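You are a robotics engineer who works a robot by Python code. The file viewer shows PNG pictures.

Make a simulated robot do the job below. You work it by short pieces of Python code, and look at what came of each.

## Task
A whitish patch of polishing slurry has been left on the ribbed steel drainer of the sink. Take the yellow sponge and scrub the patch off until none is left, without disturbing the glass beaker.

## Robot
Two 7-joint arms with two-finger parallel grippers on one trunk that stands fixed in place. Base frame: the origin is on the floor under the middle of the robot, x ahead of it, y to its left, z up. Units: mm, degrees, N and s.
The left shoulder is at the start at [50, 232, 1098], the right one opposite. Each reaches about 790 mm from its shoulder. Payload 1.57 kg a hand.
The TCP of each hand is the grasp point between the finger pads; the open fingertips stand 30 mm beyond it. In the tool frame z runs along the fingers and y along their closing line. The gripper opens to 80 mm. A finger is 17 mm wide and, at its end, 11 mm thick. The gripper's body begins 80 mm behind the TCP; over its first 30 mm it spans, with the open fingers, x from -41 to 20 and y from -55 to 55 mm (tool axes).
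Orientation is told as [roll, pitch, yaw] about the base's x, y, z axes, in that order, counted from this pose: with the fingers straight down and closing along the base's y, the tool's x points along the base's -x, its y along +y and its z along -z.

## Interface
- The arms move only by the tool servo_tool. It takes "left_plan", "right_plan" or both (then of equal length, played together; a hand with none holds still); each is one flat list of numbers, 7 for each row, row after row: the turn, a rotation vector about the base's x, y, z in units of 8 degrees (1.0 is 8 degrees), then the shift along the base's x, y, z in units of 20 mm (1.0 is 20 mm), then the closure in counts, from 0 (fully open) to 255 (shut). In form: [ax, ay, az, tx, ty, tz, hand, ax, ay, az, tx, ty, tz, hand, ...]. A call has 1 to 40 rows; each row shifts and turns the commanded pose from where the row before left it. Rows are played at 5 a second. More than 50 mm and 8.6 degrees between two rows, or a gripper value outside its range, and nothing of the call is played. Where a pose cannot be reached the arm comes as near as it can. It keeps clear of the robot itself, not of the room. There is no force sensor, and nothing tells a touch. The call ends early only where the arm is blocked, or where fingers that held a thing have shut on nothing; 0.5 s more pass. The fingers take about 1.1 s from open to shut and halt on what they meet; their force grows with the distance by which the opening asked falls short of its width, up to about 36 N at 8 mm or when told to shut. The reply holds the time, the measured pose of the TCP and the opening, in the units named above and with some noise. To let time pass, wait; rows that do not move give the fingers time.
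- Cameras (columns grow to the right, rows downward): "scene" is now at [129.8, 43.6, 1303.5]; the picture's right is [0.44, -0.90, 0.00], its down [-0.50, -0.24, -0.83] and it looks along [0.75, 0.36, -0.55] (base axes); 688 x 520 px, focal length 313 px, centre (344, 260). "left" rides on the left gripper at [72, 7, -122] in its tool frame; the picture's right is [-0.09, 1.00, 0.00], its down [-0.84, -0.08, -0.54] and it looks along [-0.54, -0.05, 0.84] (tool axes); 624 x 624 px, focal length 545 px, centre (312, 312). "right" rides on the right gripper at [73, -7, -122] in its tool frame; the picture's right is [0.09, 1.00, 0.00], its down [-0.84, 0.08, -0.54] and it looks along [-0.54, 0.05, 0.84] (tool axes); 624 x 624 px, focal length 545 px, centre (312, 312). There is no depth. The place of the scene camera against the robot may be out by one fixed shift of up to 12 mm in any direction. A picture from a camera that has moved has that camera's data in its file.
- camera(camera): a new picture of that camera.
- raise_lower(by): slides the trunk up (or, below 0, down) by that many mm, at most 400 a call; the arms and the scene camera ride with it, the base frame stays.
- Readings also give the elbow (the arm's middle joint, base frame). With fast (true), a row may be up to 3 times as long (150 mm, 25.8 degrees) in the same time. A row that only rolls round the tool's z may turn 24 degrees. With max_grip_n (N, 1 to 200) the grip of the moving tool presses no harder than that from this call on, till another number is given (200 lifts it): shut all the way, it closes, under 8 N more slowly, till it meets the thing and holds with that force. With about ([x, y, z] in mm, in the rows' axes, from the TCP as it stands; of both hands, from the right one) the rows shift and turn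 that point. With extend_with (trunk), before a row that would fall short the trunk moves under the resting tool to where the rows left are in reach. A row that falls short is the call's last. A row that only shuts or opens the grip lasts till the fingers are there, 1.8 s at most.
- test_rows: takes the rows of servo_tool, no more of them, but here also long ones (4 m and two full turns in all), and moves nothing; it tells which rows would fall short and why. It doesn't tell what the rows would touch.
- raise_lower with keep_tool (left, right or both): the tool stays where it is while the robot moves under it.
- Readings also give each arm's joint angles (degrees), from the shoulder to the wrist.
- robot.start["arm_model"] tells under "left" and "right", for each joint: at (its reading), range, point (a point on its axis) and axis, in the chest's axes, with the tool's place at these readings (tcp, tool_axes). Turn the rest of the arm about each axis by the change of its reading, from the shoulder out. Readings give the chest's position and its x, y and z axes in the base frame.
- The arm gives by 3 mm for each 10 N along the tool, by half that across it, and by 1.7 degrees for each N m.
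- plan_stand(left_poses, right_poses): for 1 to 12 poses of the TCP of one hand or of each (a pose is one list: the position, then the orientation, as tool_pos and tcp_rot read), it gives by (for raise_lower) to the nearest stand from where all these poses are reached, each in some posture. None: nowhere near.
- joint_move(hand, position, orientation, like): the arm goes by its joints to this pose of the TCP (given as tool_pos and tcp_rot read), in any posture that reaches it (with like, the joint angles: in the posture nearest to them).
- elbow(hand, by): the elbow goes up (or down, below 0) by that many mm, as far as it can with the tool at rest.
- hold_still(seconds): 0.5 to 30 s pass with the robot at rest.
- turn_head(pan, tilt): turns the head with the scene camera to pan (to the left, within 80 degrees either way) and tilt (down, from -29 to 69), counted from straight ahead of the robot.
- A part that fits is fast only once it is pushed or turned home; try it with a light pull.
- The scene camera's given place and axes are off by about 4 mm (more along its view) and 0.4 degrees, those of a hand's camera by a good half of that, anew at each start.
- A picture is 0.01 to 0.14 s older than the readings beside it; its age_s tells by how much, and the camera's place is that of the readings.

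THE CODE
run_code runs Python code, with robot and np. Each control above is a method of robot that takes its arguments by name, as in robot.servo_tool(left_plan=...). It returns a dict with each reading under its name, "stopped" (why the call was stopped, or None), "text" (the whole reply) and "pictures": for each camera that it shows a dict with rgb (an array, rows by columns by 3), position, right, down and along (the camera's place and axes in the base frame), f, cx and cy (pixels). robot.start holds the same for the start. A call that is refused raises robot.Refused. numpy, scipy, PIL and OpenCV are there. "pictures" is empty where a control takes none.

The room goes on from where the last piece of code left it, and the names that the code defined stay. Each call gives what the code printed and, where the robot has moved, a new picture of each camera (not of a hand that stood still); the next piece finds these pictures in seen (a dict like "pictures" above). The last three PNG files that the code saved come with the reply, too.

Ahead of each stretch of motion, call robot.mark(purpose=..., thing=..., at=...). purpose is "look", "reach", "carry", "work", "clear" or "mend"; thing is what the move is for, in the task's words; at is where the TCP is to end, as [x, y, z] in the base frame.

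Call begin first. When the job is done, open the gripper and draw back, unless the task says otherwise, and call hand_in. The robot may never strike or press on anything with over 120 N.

Request:
begin()

```text
The code runs in /workdir/runs/start0.
clock: 0.0
left_tool_pos: [309.8, 477.6, 1146.8]
left_tcp_rot: [0.0, 0.0, 0.0]
left_width: 80.3
left_joint angles: [114.5, -5.5, 65.1, 89.0, -116.6, -115.2, -95.1]
left_elbow: [314.0, 222.3, 1231.2]
right_tool_pos: [410.2, 16.9, 1111.6]
right_tcp_rot: [0.1, -0.1, 0.1]
right_width: 79.9
right_joint angles: [117.3, 5.1, -83.4, 72.6, -65.9, 105.7, -107.4]
right_elbow: [312.7, -236.2, 1233.7]
trunk travel left (down, up): [-266.0, 177.0]
chest position: [-0.8, 0.3, 1097.6]
chest axes: [[1.0, 0.0, 0.0], [0.0, 1.0, 0.0], [0.0, 0.0, 1.0]]
head pan, tilt: [25.9, 33.6]
at 0 s; pictures: scene, right, left
```

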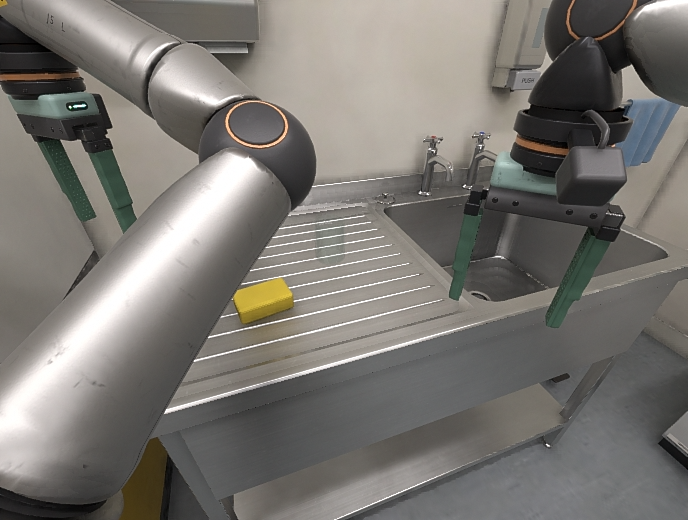

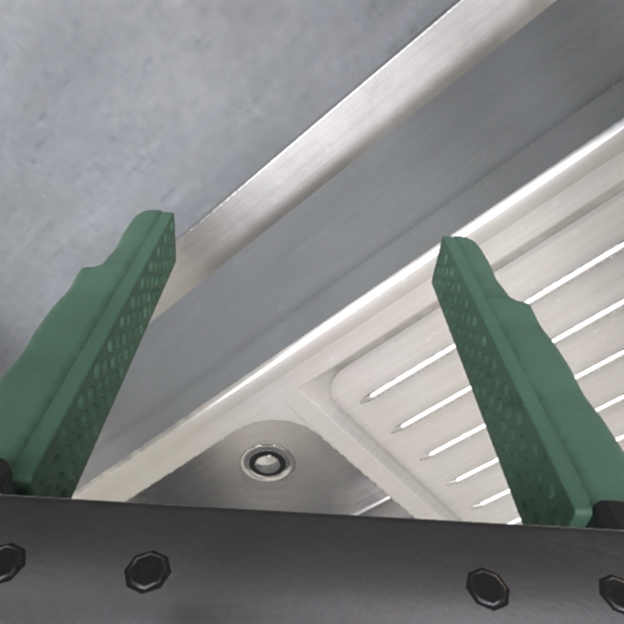

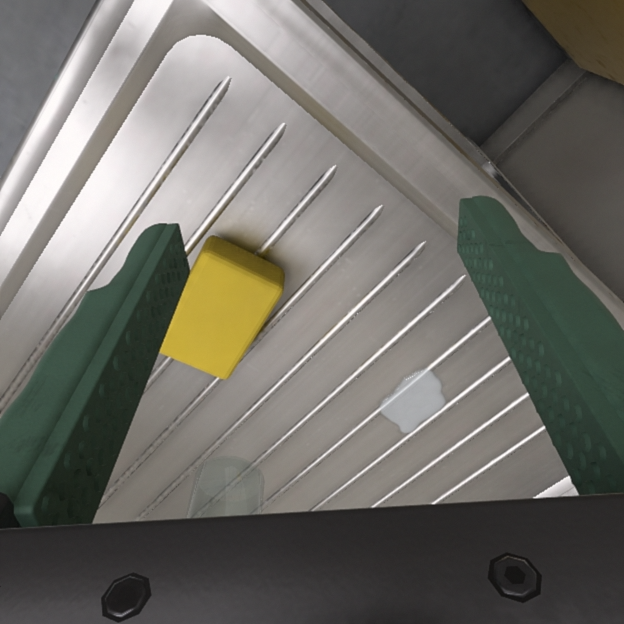

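```python
import numpy as np, cv2
from PIL import Image
S=robot.start
print(S.keys())
for k,p in S['pictures'].items():
    print(k,{a:b for a,b in p.items() if a!='rgb'})
    Image.fromarray(p['rgb']).save(f's0_{k}.png')
print(S['arm_model'])
P0=S['pictures']
def crop(p,box,sc,name):
    im=Image.fromarray(p['rgb'] if isinstance(p,dict) else p).crop(box)
    im=im.resize((int(im.width*sc),int(im.height*sc)),Image.BICUBIC); im.save(name)
crop(P0['scene'],(200,170,480,380),4,'a.png')
crop(P0['left'],(130,200,490,540),3,'b.png')
```

```text
dict_keys(['stopped', 'text', 'clock', 'left_tool_pos', 'left_tcp_rot', 'left_width', 'left_joint angles', 'left_elbow', 'right_tool_pos', 'right_tcp_rot', 'right_width', 'right_joint angles', 'right_elbow', 'trunk travel left (down, up)', 'chest position', 'chest axes', 'head pan, tilt', 'pictures', 'arm_model'])
scene {'position': array([ 129.8,   43.6, 1303.5]), 'right': array([ 0.4373, -0.8993,  0.    ]), 'down': array([-0.4972, -0.2418, -0.8332]), 'along': array([ 0.7493,  0.3644, -0.5529]), 'f': 313.1, 'cx': 344.0, 'cy': 260.0, 'age_s': 0.088}
right {'position': array([ 338.4,    8.3, 1231.9]), 'right': array([-0.0916,  0.9958,  0.0017]), 'down': array([0.8361, 0.076 , 0.5431]), 'along': array([ 0.5407,  0.0512, -0.8396]), 'f': 545.2, 'cx': 312.0, 'cy': 312.0, 'age_s': 0.079}
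left {'position': array([ 237. ,  485.8, 1268.6]), 'right': array([ 0.0909,  0.9958, -0.0016]), 'down': array([ 0.8379, -0.0756,  0.5405]), 'along': array([ 0.5382, -0.0505, -0.8413]), 'f': 545.2, 'cx': 312.0, 'cy': 312.0, 'age_s': 0.099}
{'left': {'at': [114.51, -5.46, 65.14, 89.02, -116.65, -115.17, -95.1], 'range': [[-66.0, 170.0], [-23.0, 147.0], [-147.0, 147.0], [2.0, 144.0], [-164.0, 164.0], [-115.0, 115.0], [-172.0, 172.0]], 'point': [[50.0, 167.7, 0.0], [50.0, 232.1, 0.0], [130.0, 223.7, 36.5], [314.8, 222.2, 130.0], [325.6, 302.2, 176.9], [310.0, 476.9, 259.3], [310.0, 476.9, 204.3]], 'axis': [[0.0, -1.0, 0.0], [-0.4149, 0.0, 0.9099], [-0.9057, 0.0951, -0.413], [-0.4128, -0.4185, 0.809], [0.0804, -0.9015, -0.4253], [0.996, 0.0889, -0.0001], [0.0001, 0.0, 1.0]], 'slides': [False, False, False, False, False, False, False], 'tcp': [310.0, 476.9, 49.3], 'tool_axes': [[-1.0, 0.0, 0.0001], [0.0, 1.0, 0.0], [-0.0001, 0.0, -1.0]]}, 'right': {'at': [117.3, 5.07, -83.45, 72.64, -65.85, 105.68, -107.44], 'range': [[-66.0, 170.0], [-23.0, 147.0], [-147.0, 147.0], [2.0, 144.0], [-164.0, 164.0], [-115.0, 115.0], [-172.0, 172.0]], 'point': [[50.0, -167.7, 0.0], [50.0, -232.1, 0.0], [128.2, -239.9, 40.4], [311.2, -238.3, 137.4], [354.2, -162.2, 170.0], [410.2, 15.7, 222.7], [410.2, 15.8, 167.7]], 'axis': [[0.0, -1.0, 0.0], [0.4587, 0.0, -0.8886], [0.8851, -0.0884, 0.4569], [-0.4647, -0.1137, 0.8782], [0.2886, 0.9181, 0.2716], [-0.954, 0.2999, -0.0001], [0.0005, 0.0012, -1.0]], 'slides': [False, False, False, False, False, False, False], 'tcp': [410.3, 16.0, 12.7], 'tool_axes': [[-1.0, 0.0002, -0.0005], [0.0002, 1.0, 0.0012], [0.0005, 0.0012, -1.0]]}}
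at 0 s; pictures: s0_left.png, a.png, b.png
```

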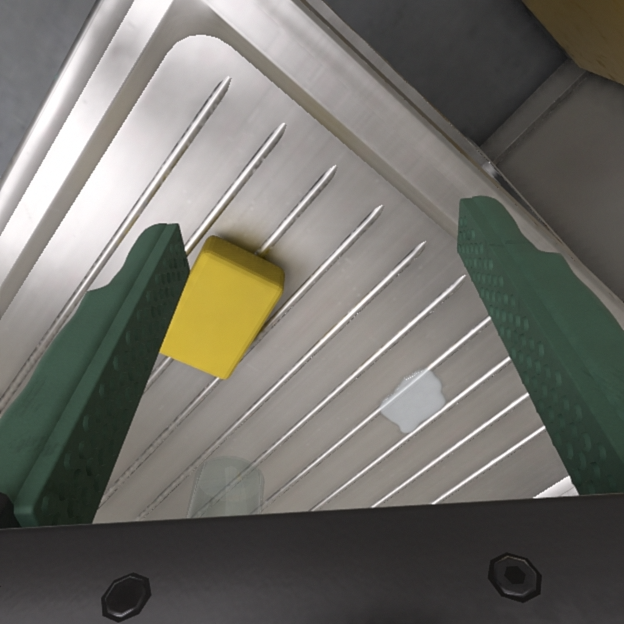

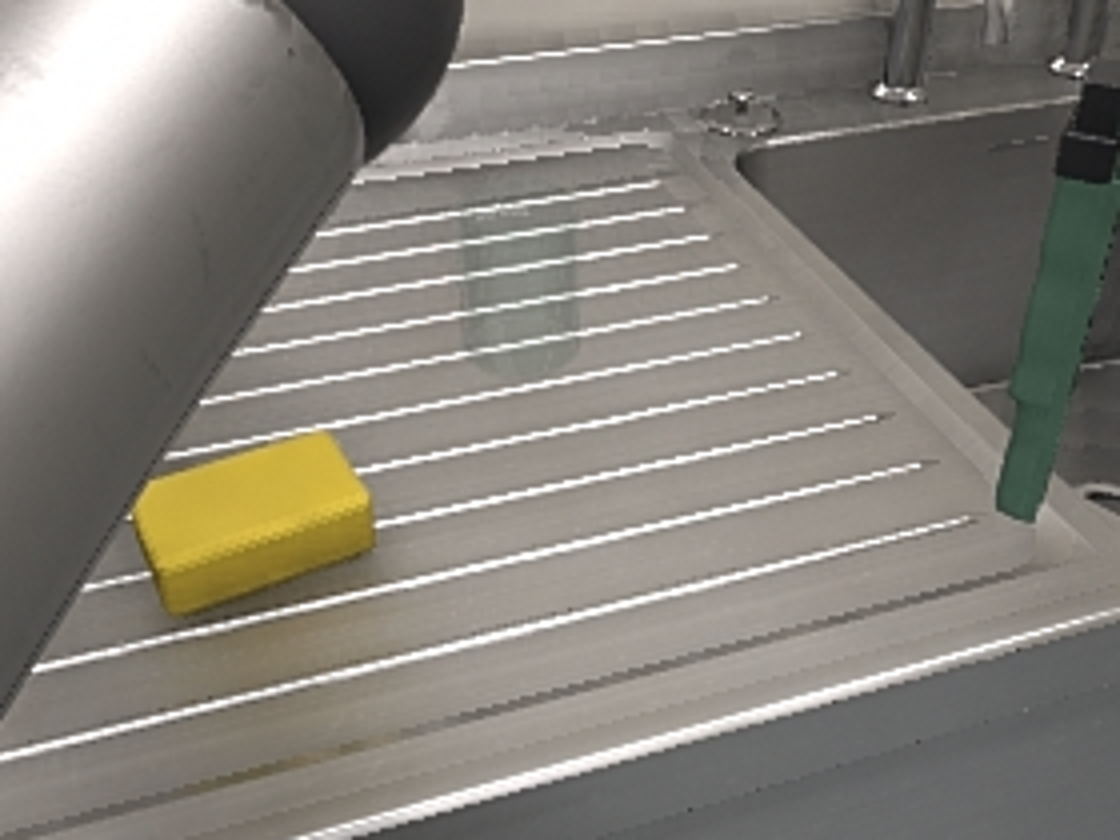

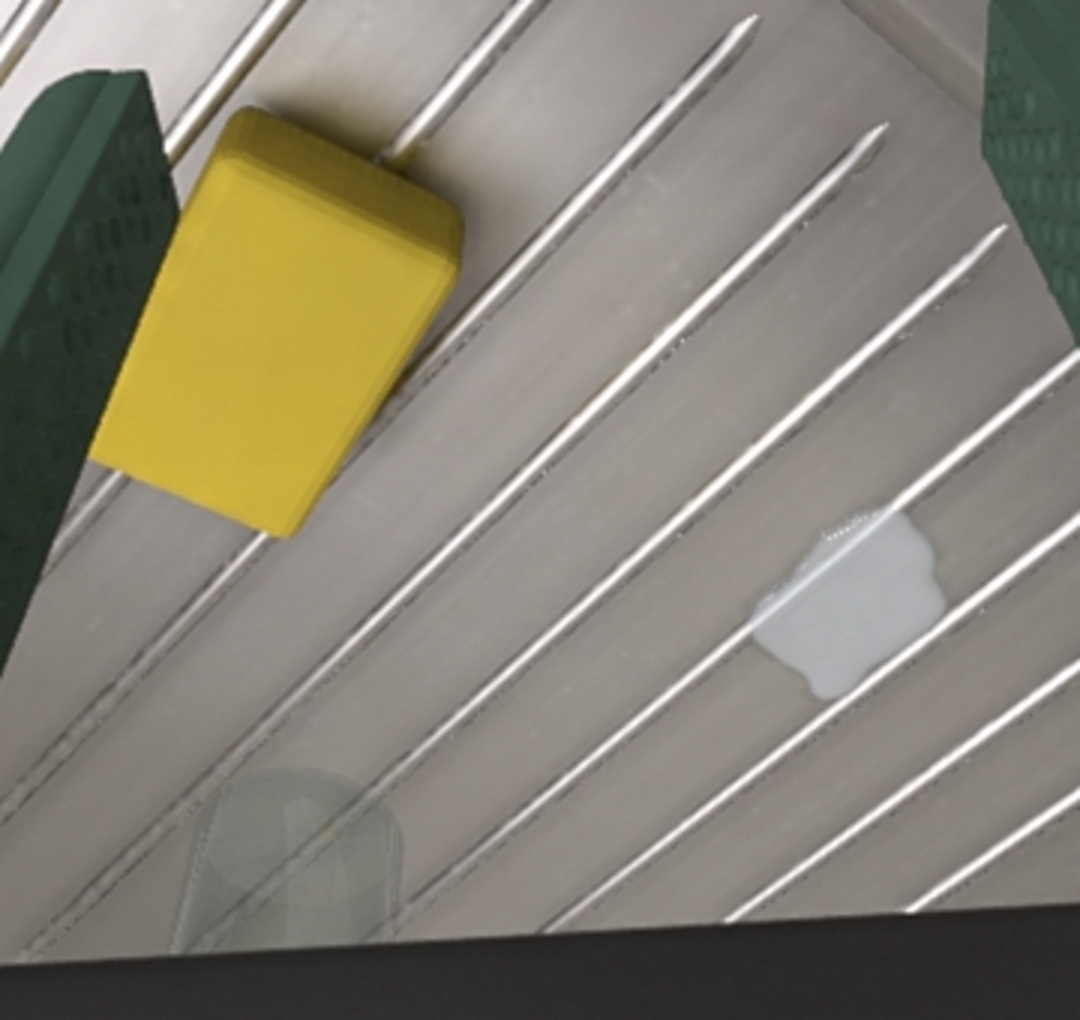

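```python
def ray(p,u,v):
    d=p['along']+p['right']*(u-p['cx'])/p['f']+p['down']*(v-p['cy'])/p['f']
    return np.array(p['position'],float),d/np.linalg.norm(d)
def tri(*obs):
    A=np.zeros((3,3));b=np.zeros(3);R=[]
    for p,u,v in obs:
        o,d=ray(p,u,v);M=np.eye(3)-np.outer(d,d);A+=M;b+=M@o;R.append((o,M))
    x=np.linalg.solve(A,b)
    return x.round(1),[round(float(np.linalg.norm(M@(x-o))),1) for o,M in R]
def onz(p,u,v,z):
    o,d=ray(p,u,v);return o+d*(z-o[2])/d[2]
def proj(p,X):
    d=np.array(X,float)-p['position'];z=d@p['along']
    return np.stack([p['cx']+p['f']*(d@p['right'])/z,p['cy']+p['f']*(d@p['down'])/z],-1)
sc,L,Rr=P0['scene'],P0['left'],P0['right']
print('sponge',tri((sc,281.3,277.5),(L,226.7,380)),tri((sc,292.5,294.3),(L,158,353)),tri((sc,240,311.3),(L,201.7,253.3)))
# rib ends right
for s,r in [((978,520),(361,403)),((940,462),(392,433)),((893,415),(421,460)),((848,372),(448,484)),((808,334),(472,508))]:
    print('rib',tri((sc,200+s[0]/4,170+s[1]/4),(Rr,*r)))
crop(P0['right'],(320,330,560,530),4,'a.png')
crop(P0['scene'],(220,260,310,340),10,'b.png')
crop(P0['scene'],(300,200,360,280),12,'c.png')
```

```text
sponge (array([531.9, 385.2, 915. ]), [6.1, 6.1]) (array([497.6, 334.6, 915.5]), [5.4, 5.4]) (array([411.5, 388.8, 920. ]), [7.4, 7.4])
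rib (array([627.3,  72.5, 908.1]), [2.3, 2.3])
rib (array([635.1,  95.8, 930.3]), [2.6, 2.6])
rib (array([664.5, 125.2, 929. ]), [1.8, 1.8])
rib (array([697. , 156.5, 925. ]), [0.5, 0.5])
rib (array([738.4, 190.4, 915.7]), [0.0, 0.0])
at 0 s; pictures: a.png, b.png, c.png
```

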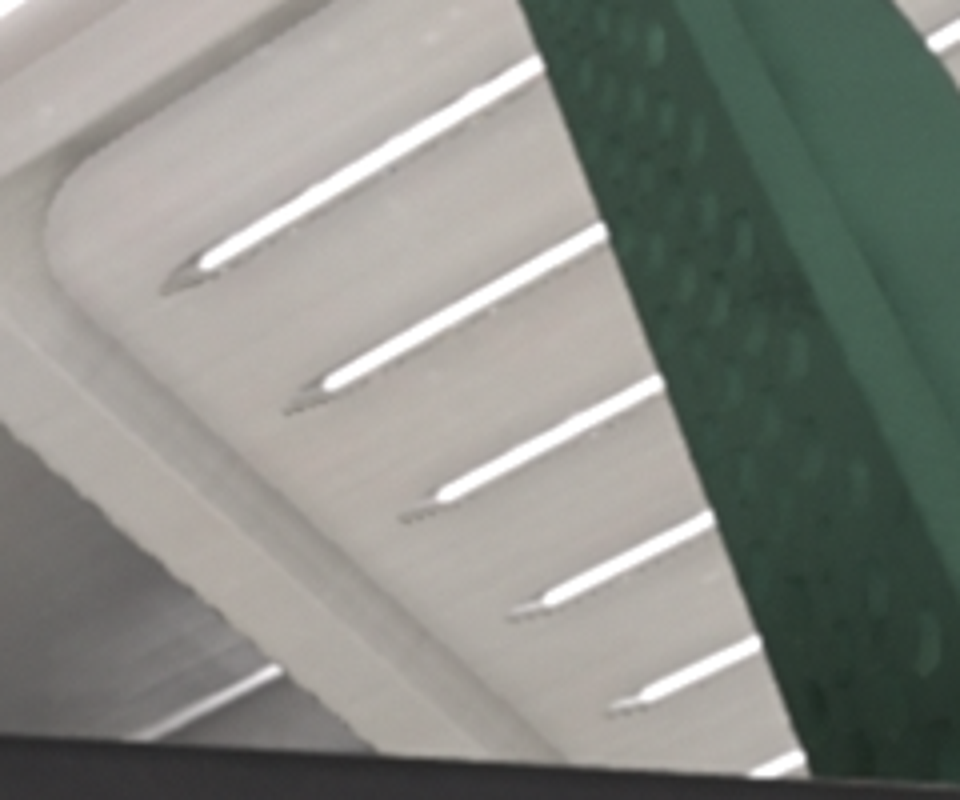

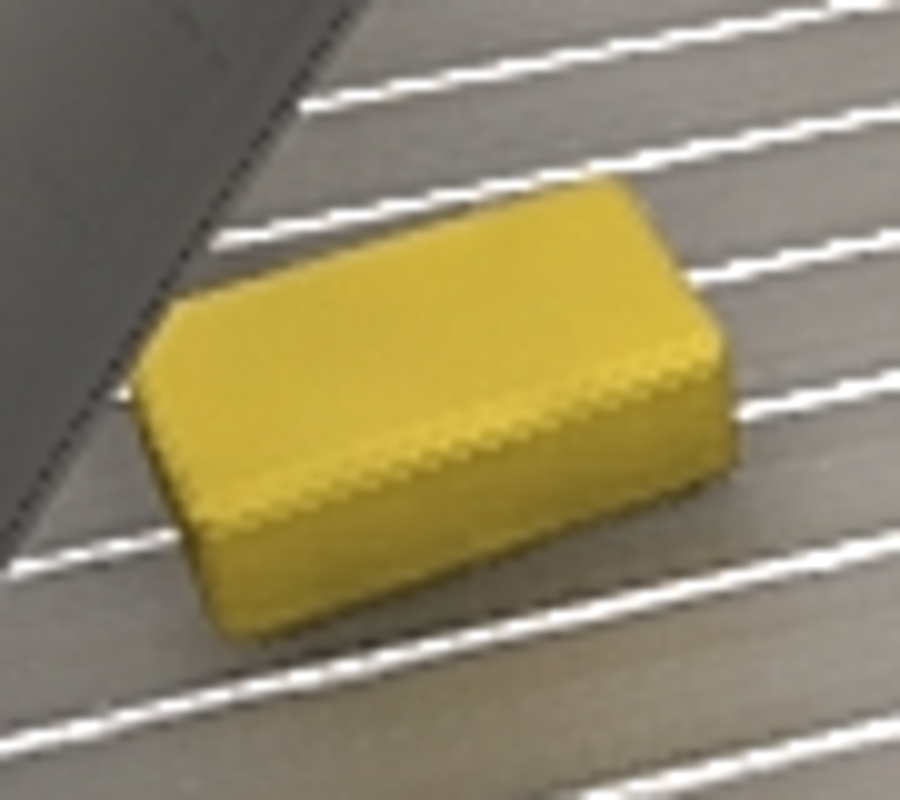

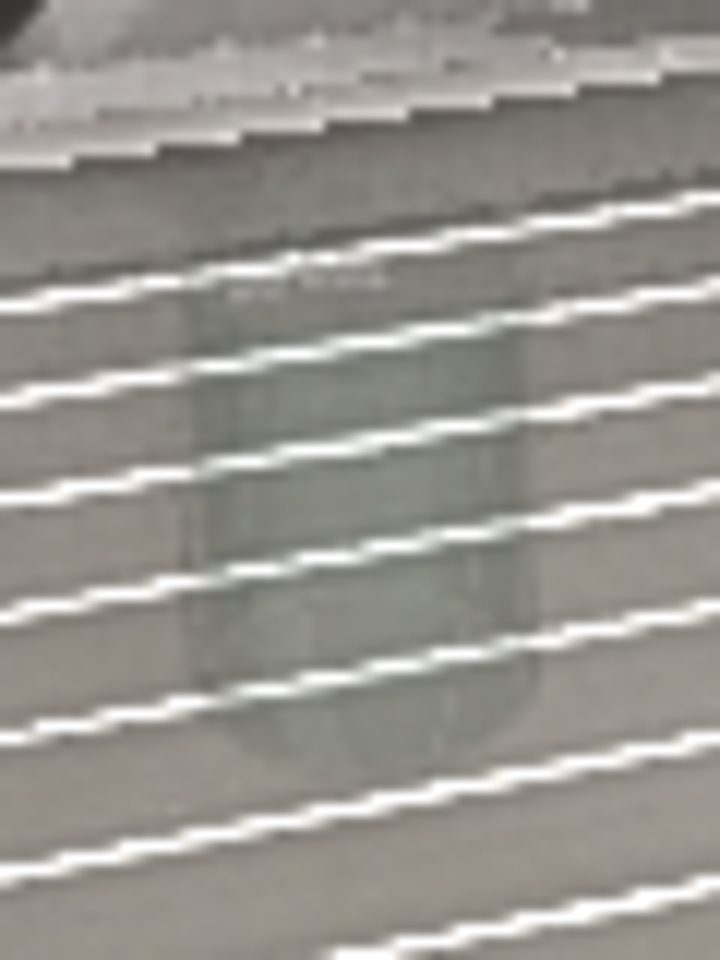

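```python
def rect(p,z,x0=250,x1=900,y0=0,y1=750,s=1.0):
    xs=np.arange(x1,x0,-1/s);ys=np.arange(y1,y0,-1/s)
    Y,X=np.meshgrid(ys,xs)
    Z=z(X,Y) if callable(z) else np.full_like(X,z)
    uv=proj(p,np.stack([X,Y,Z],-1)).astype(np.float32)-0.5
    return cv2.remap(p['rgb'],uv[...,0],uv[...,1],cv2.INTER_CUBIC)
ims=[rect(p,885) for p in (L,Rr,sc)]
for n,im in zip('abc',ims): Image.fromarray(im).save(n+'.png')
```

```text
at 0 s; pictures: a.png, b.png, c.png
```

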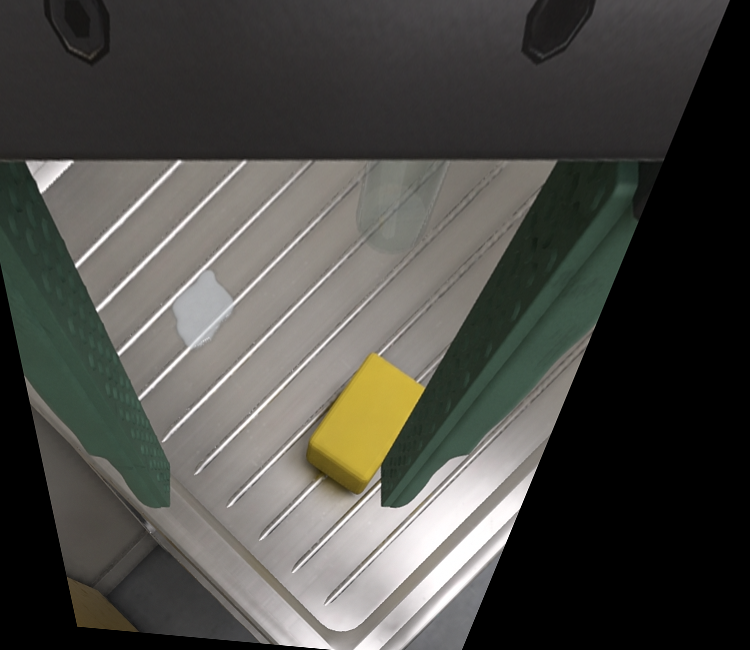

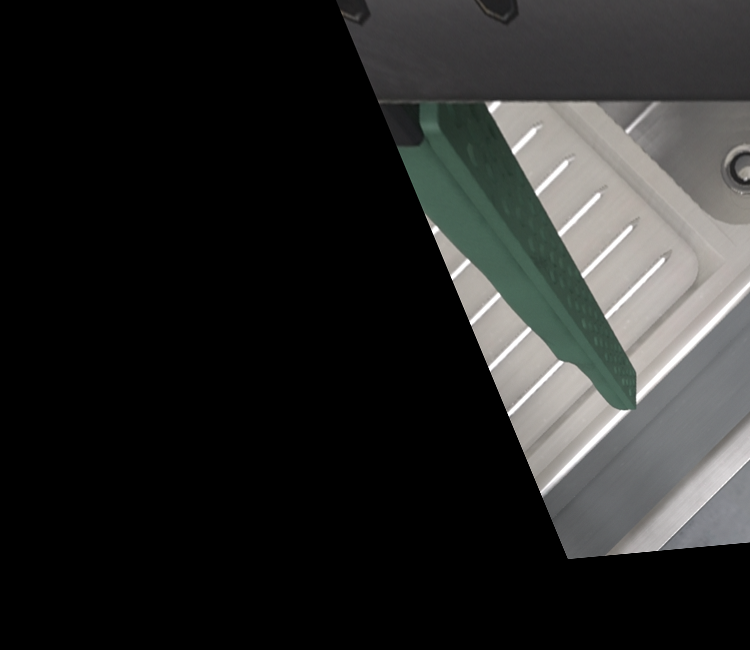

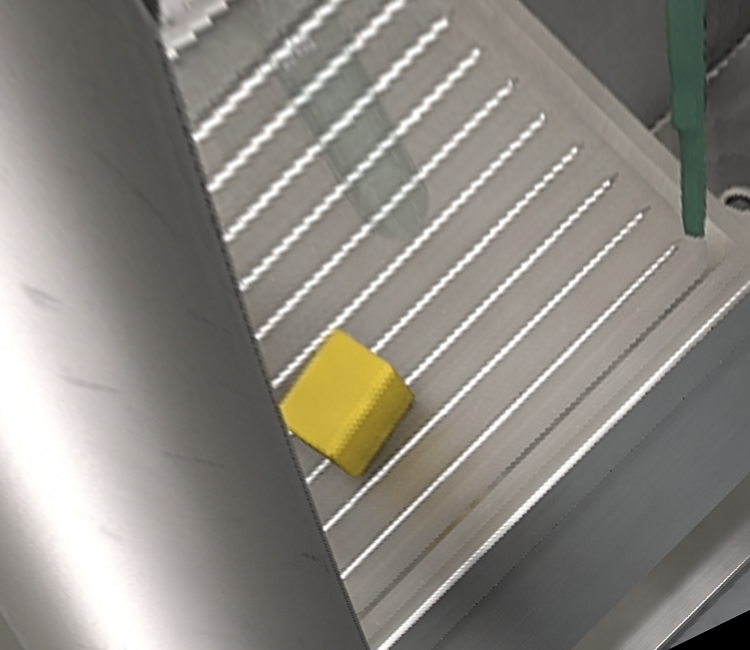

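```python
from scipy.spatial.transform import Rotation as Rot
from scipy.optimize import least_squares
from scipy import ndimage as ndi
# rib-aligned rectification
th=np.radians(-44.1); U=np.array([np.cos(th),np.sin(th)]); V=np.array([-np.sin(th),np.cos(th)]); O=np.array([295.,424.])
def rect2(p,z,u0=-60,u1=560,v0=-80,v1=480,s=1.5):
    us=np.arange(u0,u1,1/s);vs=np.arange(v1,v0,-1/s)
    UU,VV=np.meshgrid(us,vs)
    X=O[0]+UU*U[0]+VV*V[0];Y=O[1]+UU*U[1]+VV*V[1]
    uv=proj(p,np.stack([X,Y,np.full_like(X,z)],-1)).astype(np.float32)-0.5
    return cv2.remap(p['rgb'],uv[...,0],uv[...,1],cv2.INTER_CUBIC)
a=rect2(L,885);b=rect2(Rr,885);c=rect2(sc,885)
Image.fromarray(np.maximum(a,b)).save('a.png')
Image.fromarray(np.dstack([a[...,0],c[...,1],b[...,2]])).save('b.png')
for z in (912,916,920):
    cs=np.array([onz(L,*q,z) for q in [(201.7,253.3),(281.7,290.7),(226.7,380),(158,353)]])
    print(z,cs.round(1).tolist(),cs.mean(0).round(1),np.linalg.norm(cs-np.roll(cs,1,0),axis=1).round(1))
def rows_to(p0,y0,p1,y1,n,g):
    d=(np.array(p1,float)-p0)/n/20
    return [0,0,(y1-y0)/n/8,*d,g]*n
pl=rows_to(S['left_tool_pos'],0,[470,385,1010],-32,5,0)+rows_to([470,385,1010],-32,[470,385,925],-32,2,0)+rows_to([470,385,925],-32,[590,548,960],-44,5,0)+rows_to([590,548,960],-44,[620,518,920],-44,2,0)+rows_to([620,518,920],-44,[560,578,920],-44,2,0)
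print(robot.test_rows(left_plan=[float(x) for x in pl])['text'])
```

```text
912 [[407.4, 389.1, 912.0], [443.9, 443.3, 912.0], [526.7, 386.4, 912.0], [493.5, 335.4, 912.0]] [467.9 388.5 912. ] [101.5  65.3 100.4  60.8]
916 [[405.5, 390.2, 916.0], [441.6, 443.7, 916.0], [523.4, 387.5, 916.0], [490.6, 337.1, 916.0]] [465.3 389.6 916. ] [100.3  64.6  99.3  60.1]
920 [[403.6, 391.3, 920.0], [439.3, 444.2, 920.0], [520.2, 388.6, 920.0], [487.7, 338.8, 920.0]] [462.7 390.7 920. ] [99.2 63.9 98.2 59.5]
left hand would fall short: row 11, 12, 13, 14 (row 11: the arm is stretched; short by 13.0 mm and 1.0 degrees; no clear posture reaches the last pose from here; it does with the tool turned by [22.0, -21.0, 0.0] degrees about the base axes; with extend_with the robot looks for a place from which the rows are in reach)
at 0 s; pictures: scene, a.png, b.png
```

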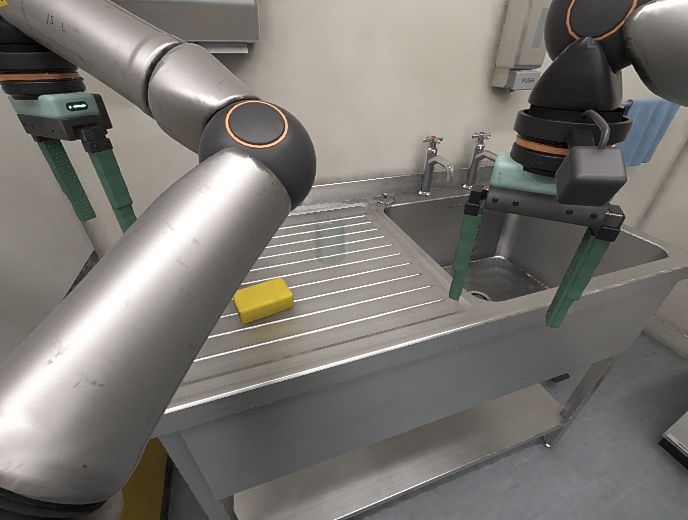

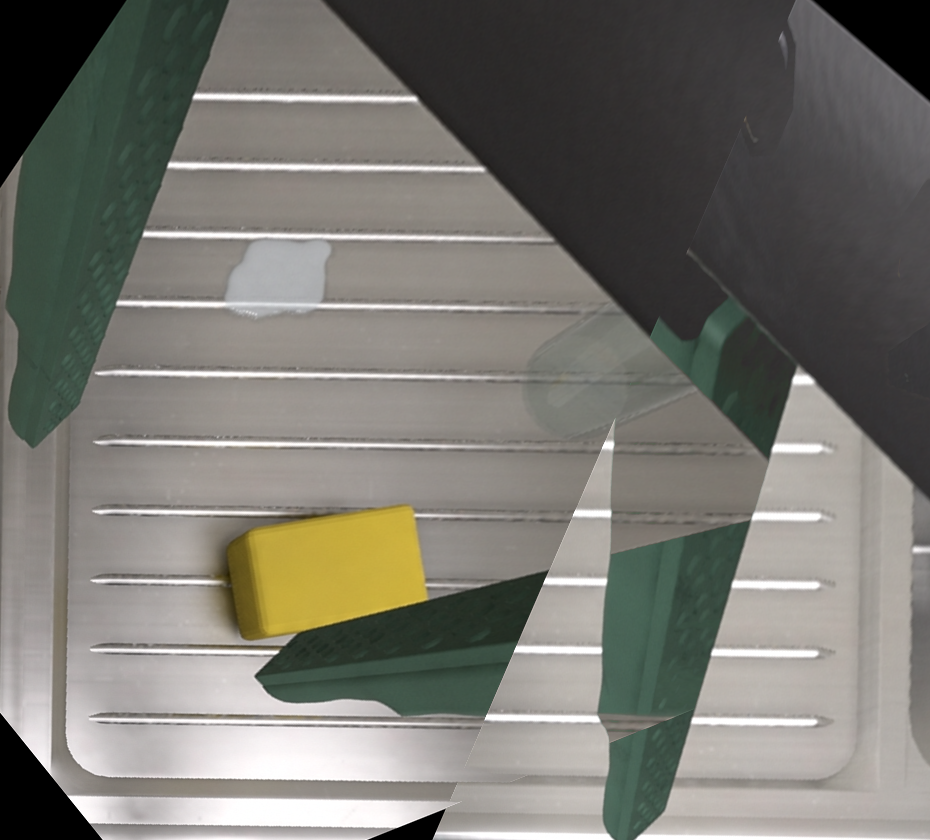

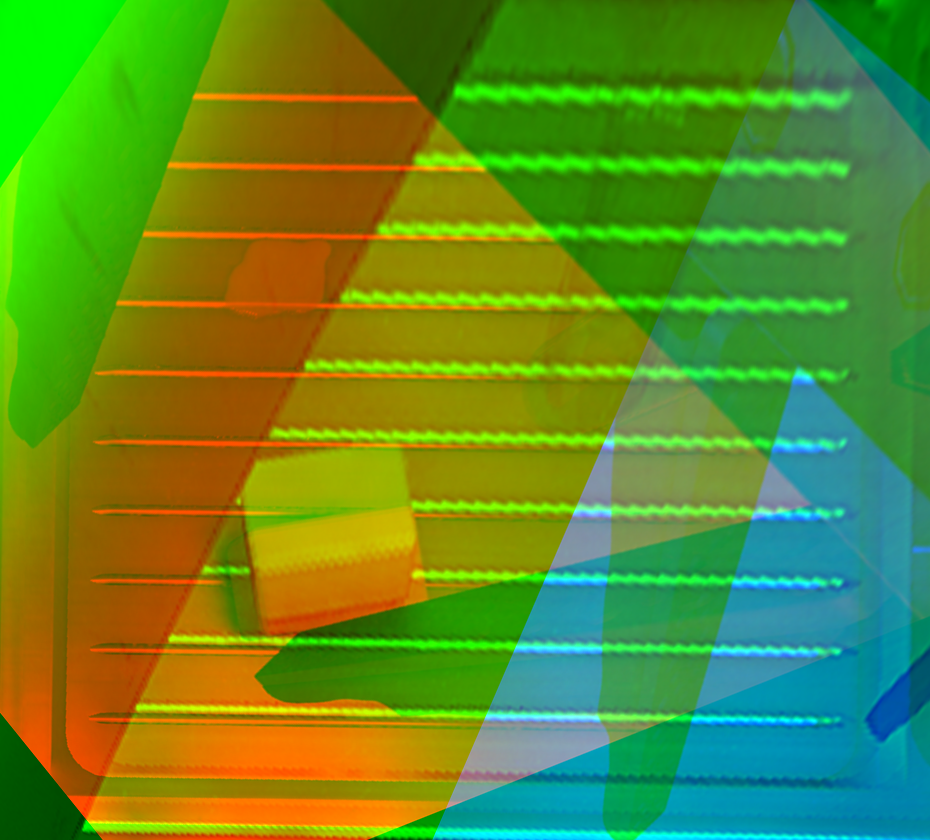

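```python
R0=np.diag([-1.,1,-1])
def Re(e): return Rot.from_euler('xyz',e,degrees=True)
def Rt(e): return Re(e).as_matrix()@R0
def rows_from(poses,grips):
    out=[]
    for (p0,r0),(p1,r1),g in zip(poses[:-1],poses[1:],grips):
        rv=(r1*r0.inv()).as_rotvec(degrees=True)/8
        out+= [*rv,*((np.array(p1,float)-np.array(p0,float))/20),g]
    return [float(x) for x in out]
def ease(n,a=0.3):
    t=(np.arange(n)+0.5)/n
    v=np.minimum(1,np.minimum(t,1-t)/a)
    return np.cumsum(v)/v.sum()
def seg(p0,e0,p1,e1,n,a=0.3):
    r0,r1=Re(e0),Re(e1);rv=(r1*r0.inv()).as_rotvec()
    p0=np.array(p0,float);p1=np.array(p1,float)
    return [(p0+(p1-p0)*s,Rot.from_rotvec(rv*s)*r0) for s in ease(n,a)]
def sege(p0,e0,p1,e1,n,a=0.3):
    p0=np.array(p0,float);p1=np.array(p1,float);e0=np.array(e0,float);e1=np.array(e1,float)
    return [(p0+(p1-p0)*s,Re(e0+(e1-e0)*s)) for s in ease(n,a)]
def chk(pl):
    a=np.array(pl).reshape(-1,7)
    return len(a),round(np.linalg.norm(a[:,:3],axis=1).max()*8,1),round(np.linalg.norm(a[:,3:6],axis=1).max()*20,1)
eg=[0,-25,-33]; zt=Rt(eg)[:,2]
pg=np.array([466,389,925.])-18*np.array([zt[0],zt[1],0]); pre=pg-90*zt
print(pg,pre)
for psi in (20,45):
    ew=[0,-25,psi]; pc=np.array([584,542,925.])
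    u3=np.array([*U,0])
    ps=[(np.array(S['left_tool_pos']),Re(S['left_tcp_rot']))]+seg(S['left_tool_pos'],S['left_tcp_rot'],pre,eg,8)+seg(pre,eg,pg,eg,3)+seg(pg,eg,pg+[0,0,40],eg,1)+sege(pg+[0,0,40],eg,pc+[0,0,40],ew,14)+seg(pc+[0,0,40],ew,pc,ew,1)+seg(pc,ew,pc+45*u3,ew,1)+seg(pc+45*u3,ew,pc-45*u3,ew,2)
    pl=rows_from(ps,[0]*99);print(psi,chk(pl),robot.test_rows(left_plan=pl)['text'])
```

```text
[459.62012504 393.14313924 925.        ] [ 427.72075026  413.85883544 1006.56770083]
20 (30, np.float64(7.3), np.float64(45.0)) every row is in reach
45 (30, np.float64(8.0), np.float64(45.0)) every row is in reach
at 0 s; pictures: scene
```

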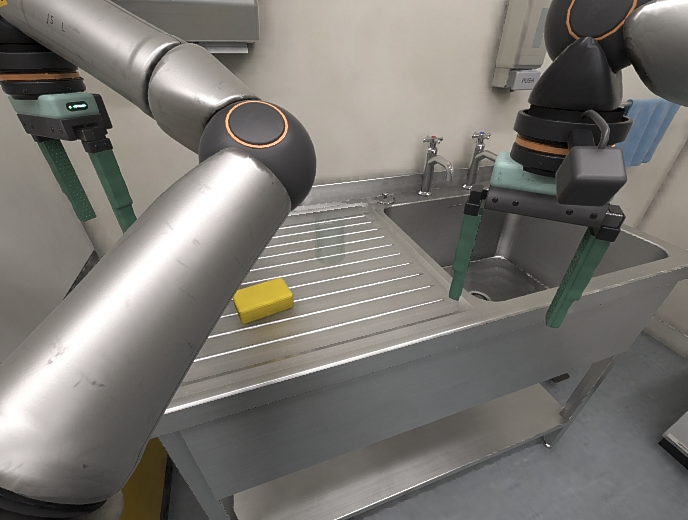

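```python
robot.mark(purpose='reach',thing='yellow sponge',at=[float(x) for x in pg])
ps=[(np.array(S['left_tool_pos']),Re(S['left_tcp_rot']))]+seg(S['left_tool_pos'],S['left_tcp_rot'],pre,eg,9)
r=robot.servo_tool(left_plan=rows_from(ps,[0]*99));print(r['text'])
```

```text
clock: 2.3
left_tool_pos: [428.3, 412.3, 1006.3]
left_tcp_rot: [-0.2, -25.1, -32.9]
left_width: 80.3
left_joint angles: [115.6, -14.0, 97.9, 102.5, -92.1, -95.8, -118.3]
left_elbow: [313.7, 182.3, 1221.6]
right_tool_pos: [410.1, 16.9, 1111.7]
right_tcp_rot: [0.1, -0.1, 0.1]
right_width: 79.9
right_joint angles: [117.3, 5.1, -83.4, 72.6, -65.8, 105.7, -107.5]
right_elbow: [312.7, -236.2, 1233.7]
left joints allow a turn about the tool's z of: [50.0, -290.0]
trunk travel left (down, up): [-266.0, 177.0]
chest position: [-0.8, 0.3, 1097.2]
chest axes: [[1.0, 0.0, 0.0], [0.0, 1.0, 0.0], [0.0, 0.0, 1.0]]
head pan, tilt: [25.9, 33.6]
at 2 s; pictures: scene, left
```

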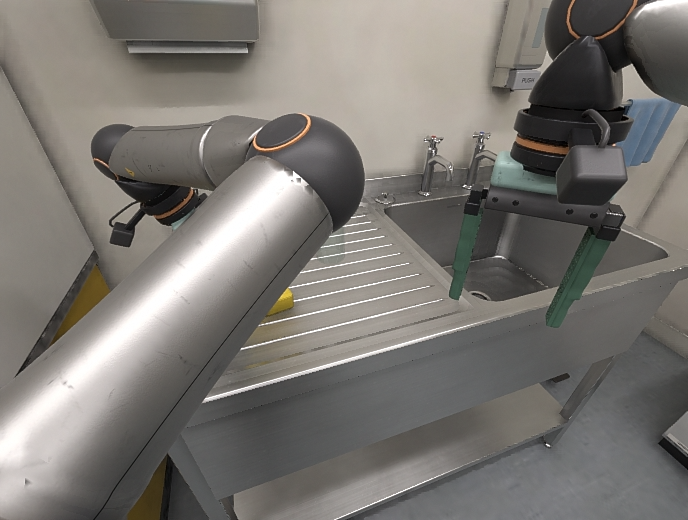

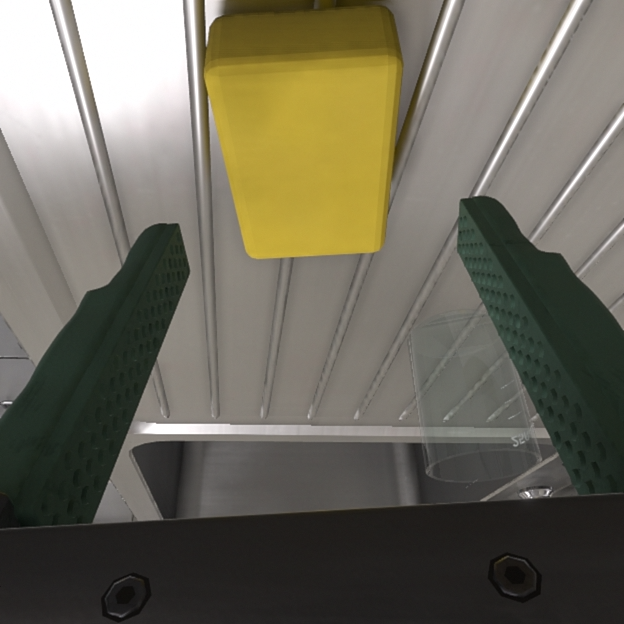

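```python
L1=seen['left'];print({a:b for a,b in L1.items() if a!='rgb'})
def ymask(p,th=150):
    h=cv2.cvtColor(p['rgb'],cv2.COLOR_RGB2HSV)
    m=(h[...,0]>18)&(h[...,0]<35)&(h[...,1]>th)&(h[...,2]>50)
    lab,n=ndi.label(m);return lab
def contour(p,seed,th=130):
    lab=ymask(p,th);m=(lab==lab[seed[1],seed[0]])
    m=ndi.binary_opening(ndi.binary_fill_holes(m),iterations=2)
    c=max(cv2.findContours(m.astype(np.uint8),cv2.RETR_EXTERNAL,cv2.CHAIN_APPROX_NONE)[0],key=len)[:,0,:].astype(float)+0.5
    return c
c0=contour(L,(230,310));c1=contour(L1,(310,150))
# drop the edge hidden by the finger
fl=lambda c:(c[:,0]-(191-(c[:,1]-270)*(191-160)/(352-270)))
c0=c0[~((fl(c0)<4)&(c0[:,1]>266))]
from scipy.spatial import ConvexHull
sph=np.array([[np.cos(a)*np.cos(b),np.sin(a)*np.cos(b),np.sin(b)] for a in np.linspace(0,np.pi/2,4) for b in np.linspace(0,np.pi/2,4)])
sg=np.array([[i,j,k] for i in(-1,1) for j in(-1,1) for k in(-1,1)])
def boxpts(q,rr=5):
    cx,cy,cz,yaw,l,w,h=q[:7]
    hs=np.array([l,w,h])/2-rr
    P=((hs+rr*sph)[None]*sg[:,None,:]).reshape(-1,3)
    e=[q[7],q[8],yaw] if len(q)>7 else [0,0,yaw]
    return Re(e).apply(P)+[cx,cy,cz]
def sd(p,P,c):
    H=ConvexHull(proj(p,P)).equations
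    return (c@H[:,:2].T+H[:,2]).max(1)+0.5
f=lambda q:np.r_[sd(L,boxpts(q),c0),sd(L1,boxpts(q),c1)]
for q0 in ([466,389,900,-33,100,62,32],[466,389,900,-33,100,62,32,0,0]):
    s=least_squares(f,q0,loss='soft_l1',diff_step=None);print(s.x.round(1),np.abs(s.fun).mean())
    if len(q0)==7: qs=s.x
for n,p,c,box in(('a',L1,c1,(170,0,450,280)),('b',L,c0,(140,220,310,390))):
    im=cv2.resize(p['rgb'],None,fx=4,fy=4,interpolation=cv2.INTER_CUBIC)
    uv=proj(p,boxpts(qs));h=uv[ConvexHull(uv).vertices]
    cv2.polylines(im,[(h*4).astype(np.int32)],True,(255,0,0),1)
    Image.fromarray(im).crop([4*x for x in box]).save(n+'.png')
a=rect2(L,885);b=rect2(L1,885)
Image.fromarray(np.dstack([a[...,0],b[...,1],b[...,2]])).save('c.png')
```

```text
{'position': array([ 334.2,  484. , 1086. ]), 'right': array([0.6113, 0.7906, 0.036 ]), 'down': array([ 0.4032, -0.3503,  0.8454]), 'along': array([ 0.6809, -0.5023, -0.5329]), 'f': 545.2, 'cx': 312.0, 'cy': 312.0, 'age_s': 0.077}
[459.5 393.7 907.5 -35.2  98.7  65.6  42. ] 2.357606971830043
[ 4.595e+02  3.938e+02  9.078e+02 -3.520e+01  9.910e+01  6.550e+01
  4.190e+01  4.000e-01  5.000e-01] 2.3582321377727546
at 2 s; pictures: a.png, b.png, c.png
```

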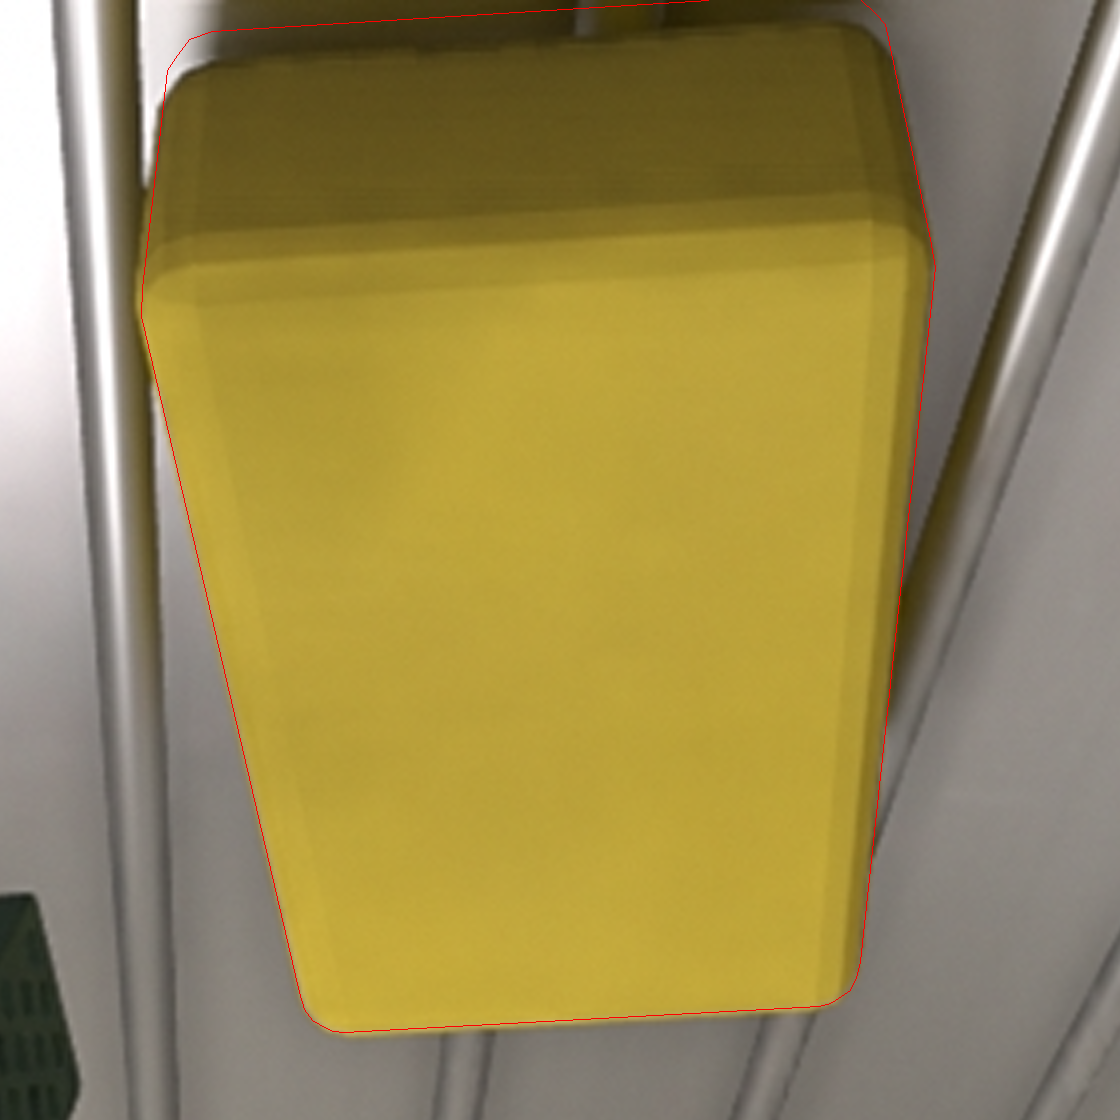

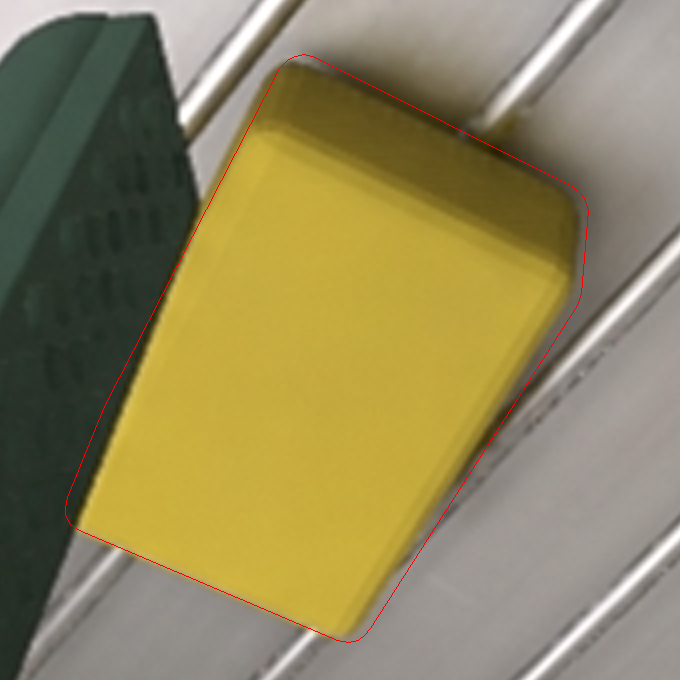

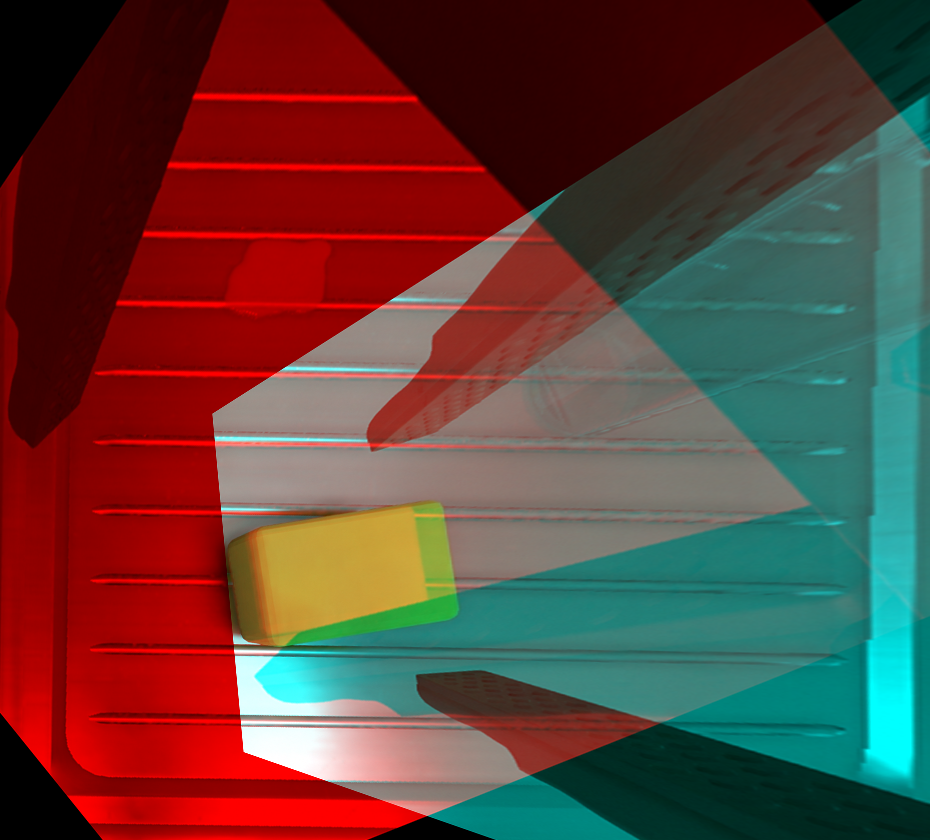

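```python
m1=np.array([(300,55),(500,42),(700,28),(820,20),(890,70),(915,170),(935,270),(915,490),(890,720),(865,940),(800,1012),(600,1023),(400,1035),(300,990),(240,740),(170,440),(137,300),(149,190),(162,100)])/4+[170,0]
m0=np.array([(320,71),(400,106),(520,163),(560,185),(579,220),(575,280),(520,380),(440,495),(365,615),(320,630),(200,580),(100,537),(212,185),(260,90)])/4+[140,220]
# inner corners of the flat top
t1=np.array([(197,303),(868,258)])/4+[170,0]
def f(q):
    P=boxpts(q[:7],q[7])
    top=Re([0,0,q[3]]).apply([[-q[4]/2+q[7],-q[5]/2+q[7],q[6]/2],[-q[4]/2+q[7],q[5]/2-q[7],q[6]/2]])+q[:3]
    return np.r_[sd(L,P,m0)-.5,sd(L1,P,m1)-.5,(proj(L1,top)-t1).ravel()]
s=least_squares(f,[466,389,900,-33,100,62,32,5],loss='soft_l1');print(s.x.round(1),s.fun.round(1));qs=s.x
a=rect2(L,889,60,420,-30,330,2.5);b=rect2(L1,889,60,420,-30,330,2.5)
Image.fromarray(a).save('a.png');Image.fromarray(b).save('b.png')
```

```text
[458.1 394.4 913.3 -35.  104.3  65.   29.5   5.6] [-0.3  0.8  1.4  1.  -2.8 -2.6 -0.9 -2.4 -2.2 -1.3 -1.1 -1.3  2.5  2.7
  0.  -0.1 -0.  -0.1 -2.1 -1.1  2.9  3.3  2.7  1.9  0.8  0.6  0.7  0.7
  0.7  0.3  0.2 -2.8 -1.8 -0.6  0.9 -0.1  1.1]
at 2 s; pictures: a.png, b.png
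```

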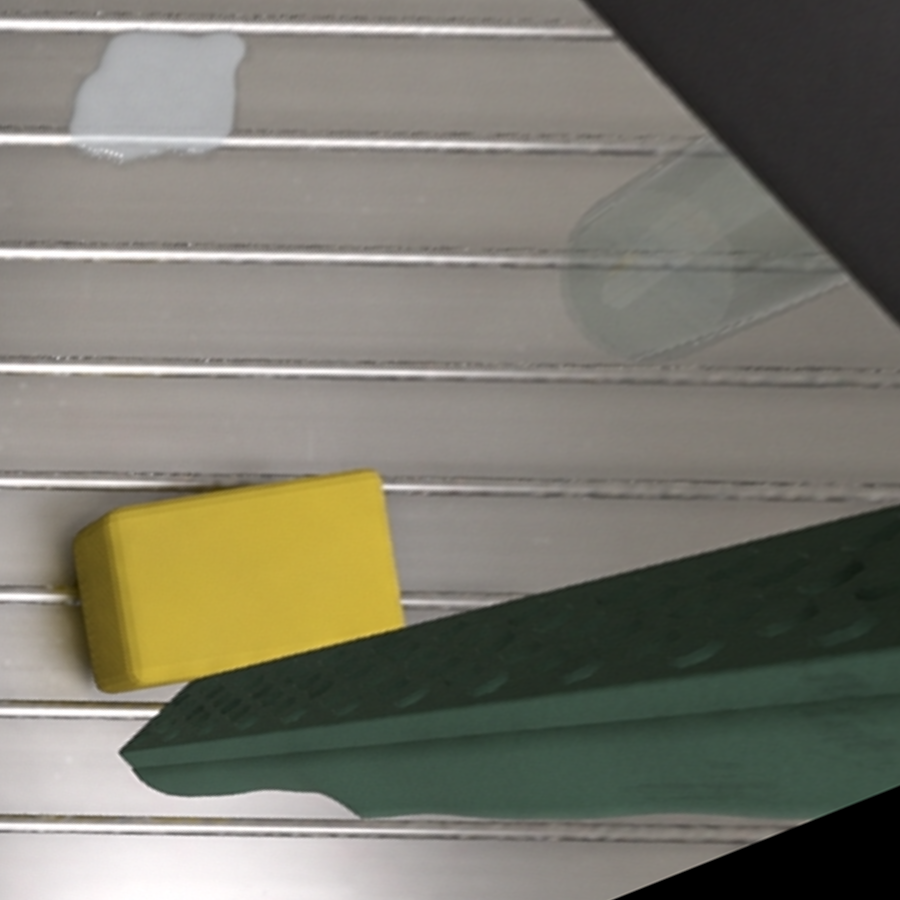

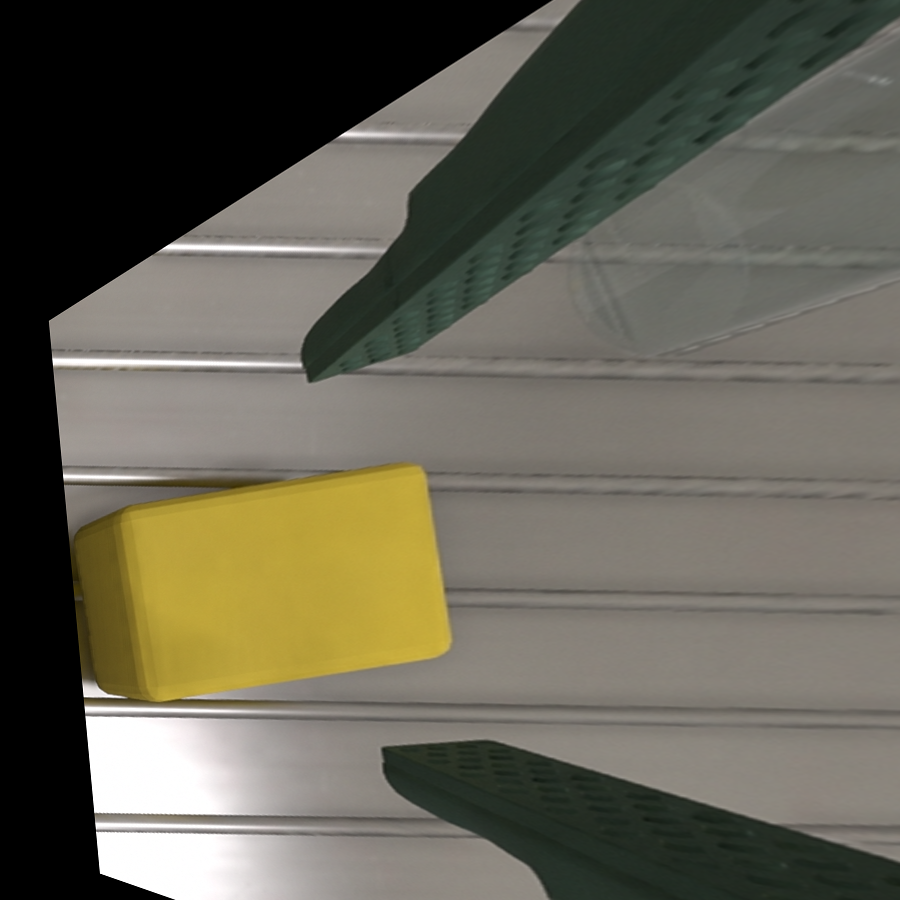

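```python
def shifted(p,d): 
    q=dict(p);q['position']=p['position']+np.array(d);return q
def f(q):
    P=boxpts(q[:7],q[7])
    top=Re([0,0,q[3]]).apply([[-q[4]/2+q[7],-q[5]/2+q[7],q[6]/2],[-q[4]/2+q[7],q[5]/2-q[7],q[6]/2]])+q[:3]
    return np.r_[sd(shifted(L,[q[8],q[9],0]),P,m0)-.5,sd(L1,P,m1)-.5,(proj(L1,top)-t1).ravel(),q[8]/5,q[9]/5]
s=least_squares(f,[466,389,900,-33,100,62,32,5,0,0],loss='soft_l1');print(s.x.round(1),s.fun.round(1));qs=s.x
tp=np.array(r['left_tool_pos']);Rm=Rt(r['left_tcp_rot'])
print('cam in tool',Rm.T@(L1['position']-tp), Rt(S['left_tcp_rot']).T@(L['position']-np.array(S['left_tool_pos'])))
print('sponge in tool',Rm.T@(qs[:3]-tp))
im=cv2.resize(L1['rgb'],None,fx=3,fy=3,interpolation=cv2.INTER_CUBIC)
for y in(-40.15,40.15):
    for x in(-8.5,0,8.5):
        for z in (30,20,0):
            uv=proj(L1,tp+Rm@[x,y,z]);cv2.circle(im,tuple((uv*3).astype(int)),3,(255,0,0),-1)
Image.fromarray(im).crop((300,500,1700,1050)).save('a.png')
```

```text
[456.2 396.2 916.6 -34.8 103.4  64.3  28.6   5.7   1.9   1.9] [-0.9  0.2  0.7  0.2 -1.4  0.1  1.7 -0.1 -0.1 -0.   0.  -0.2  0.1  0.1
  0.4  0.1  0.  -0.1 -3.6 -2.7  1.5  1.8  1.2  0.3  0.2 -0.  -0.1  1.3
  1.1  0.4  0.2 -3.  -1.5 -0.1  1.1  0.7  0.7  0.4  0.4]
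cam in tool [  73.0066208     8.66138143 -122.24076158] [  72.8    8.2 -121.8]
sponge in tool [ 8.84904727  1.95341971 94.87644241]
at 2 s; pictures: a.png
```

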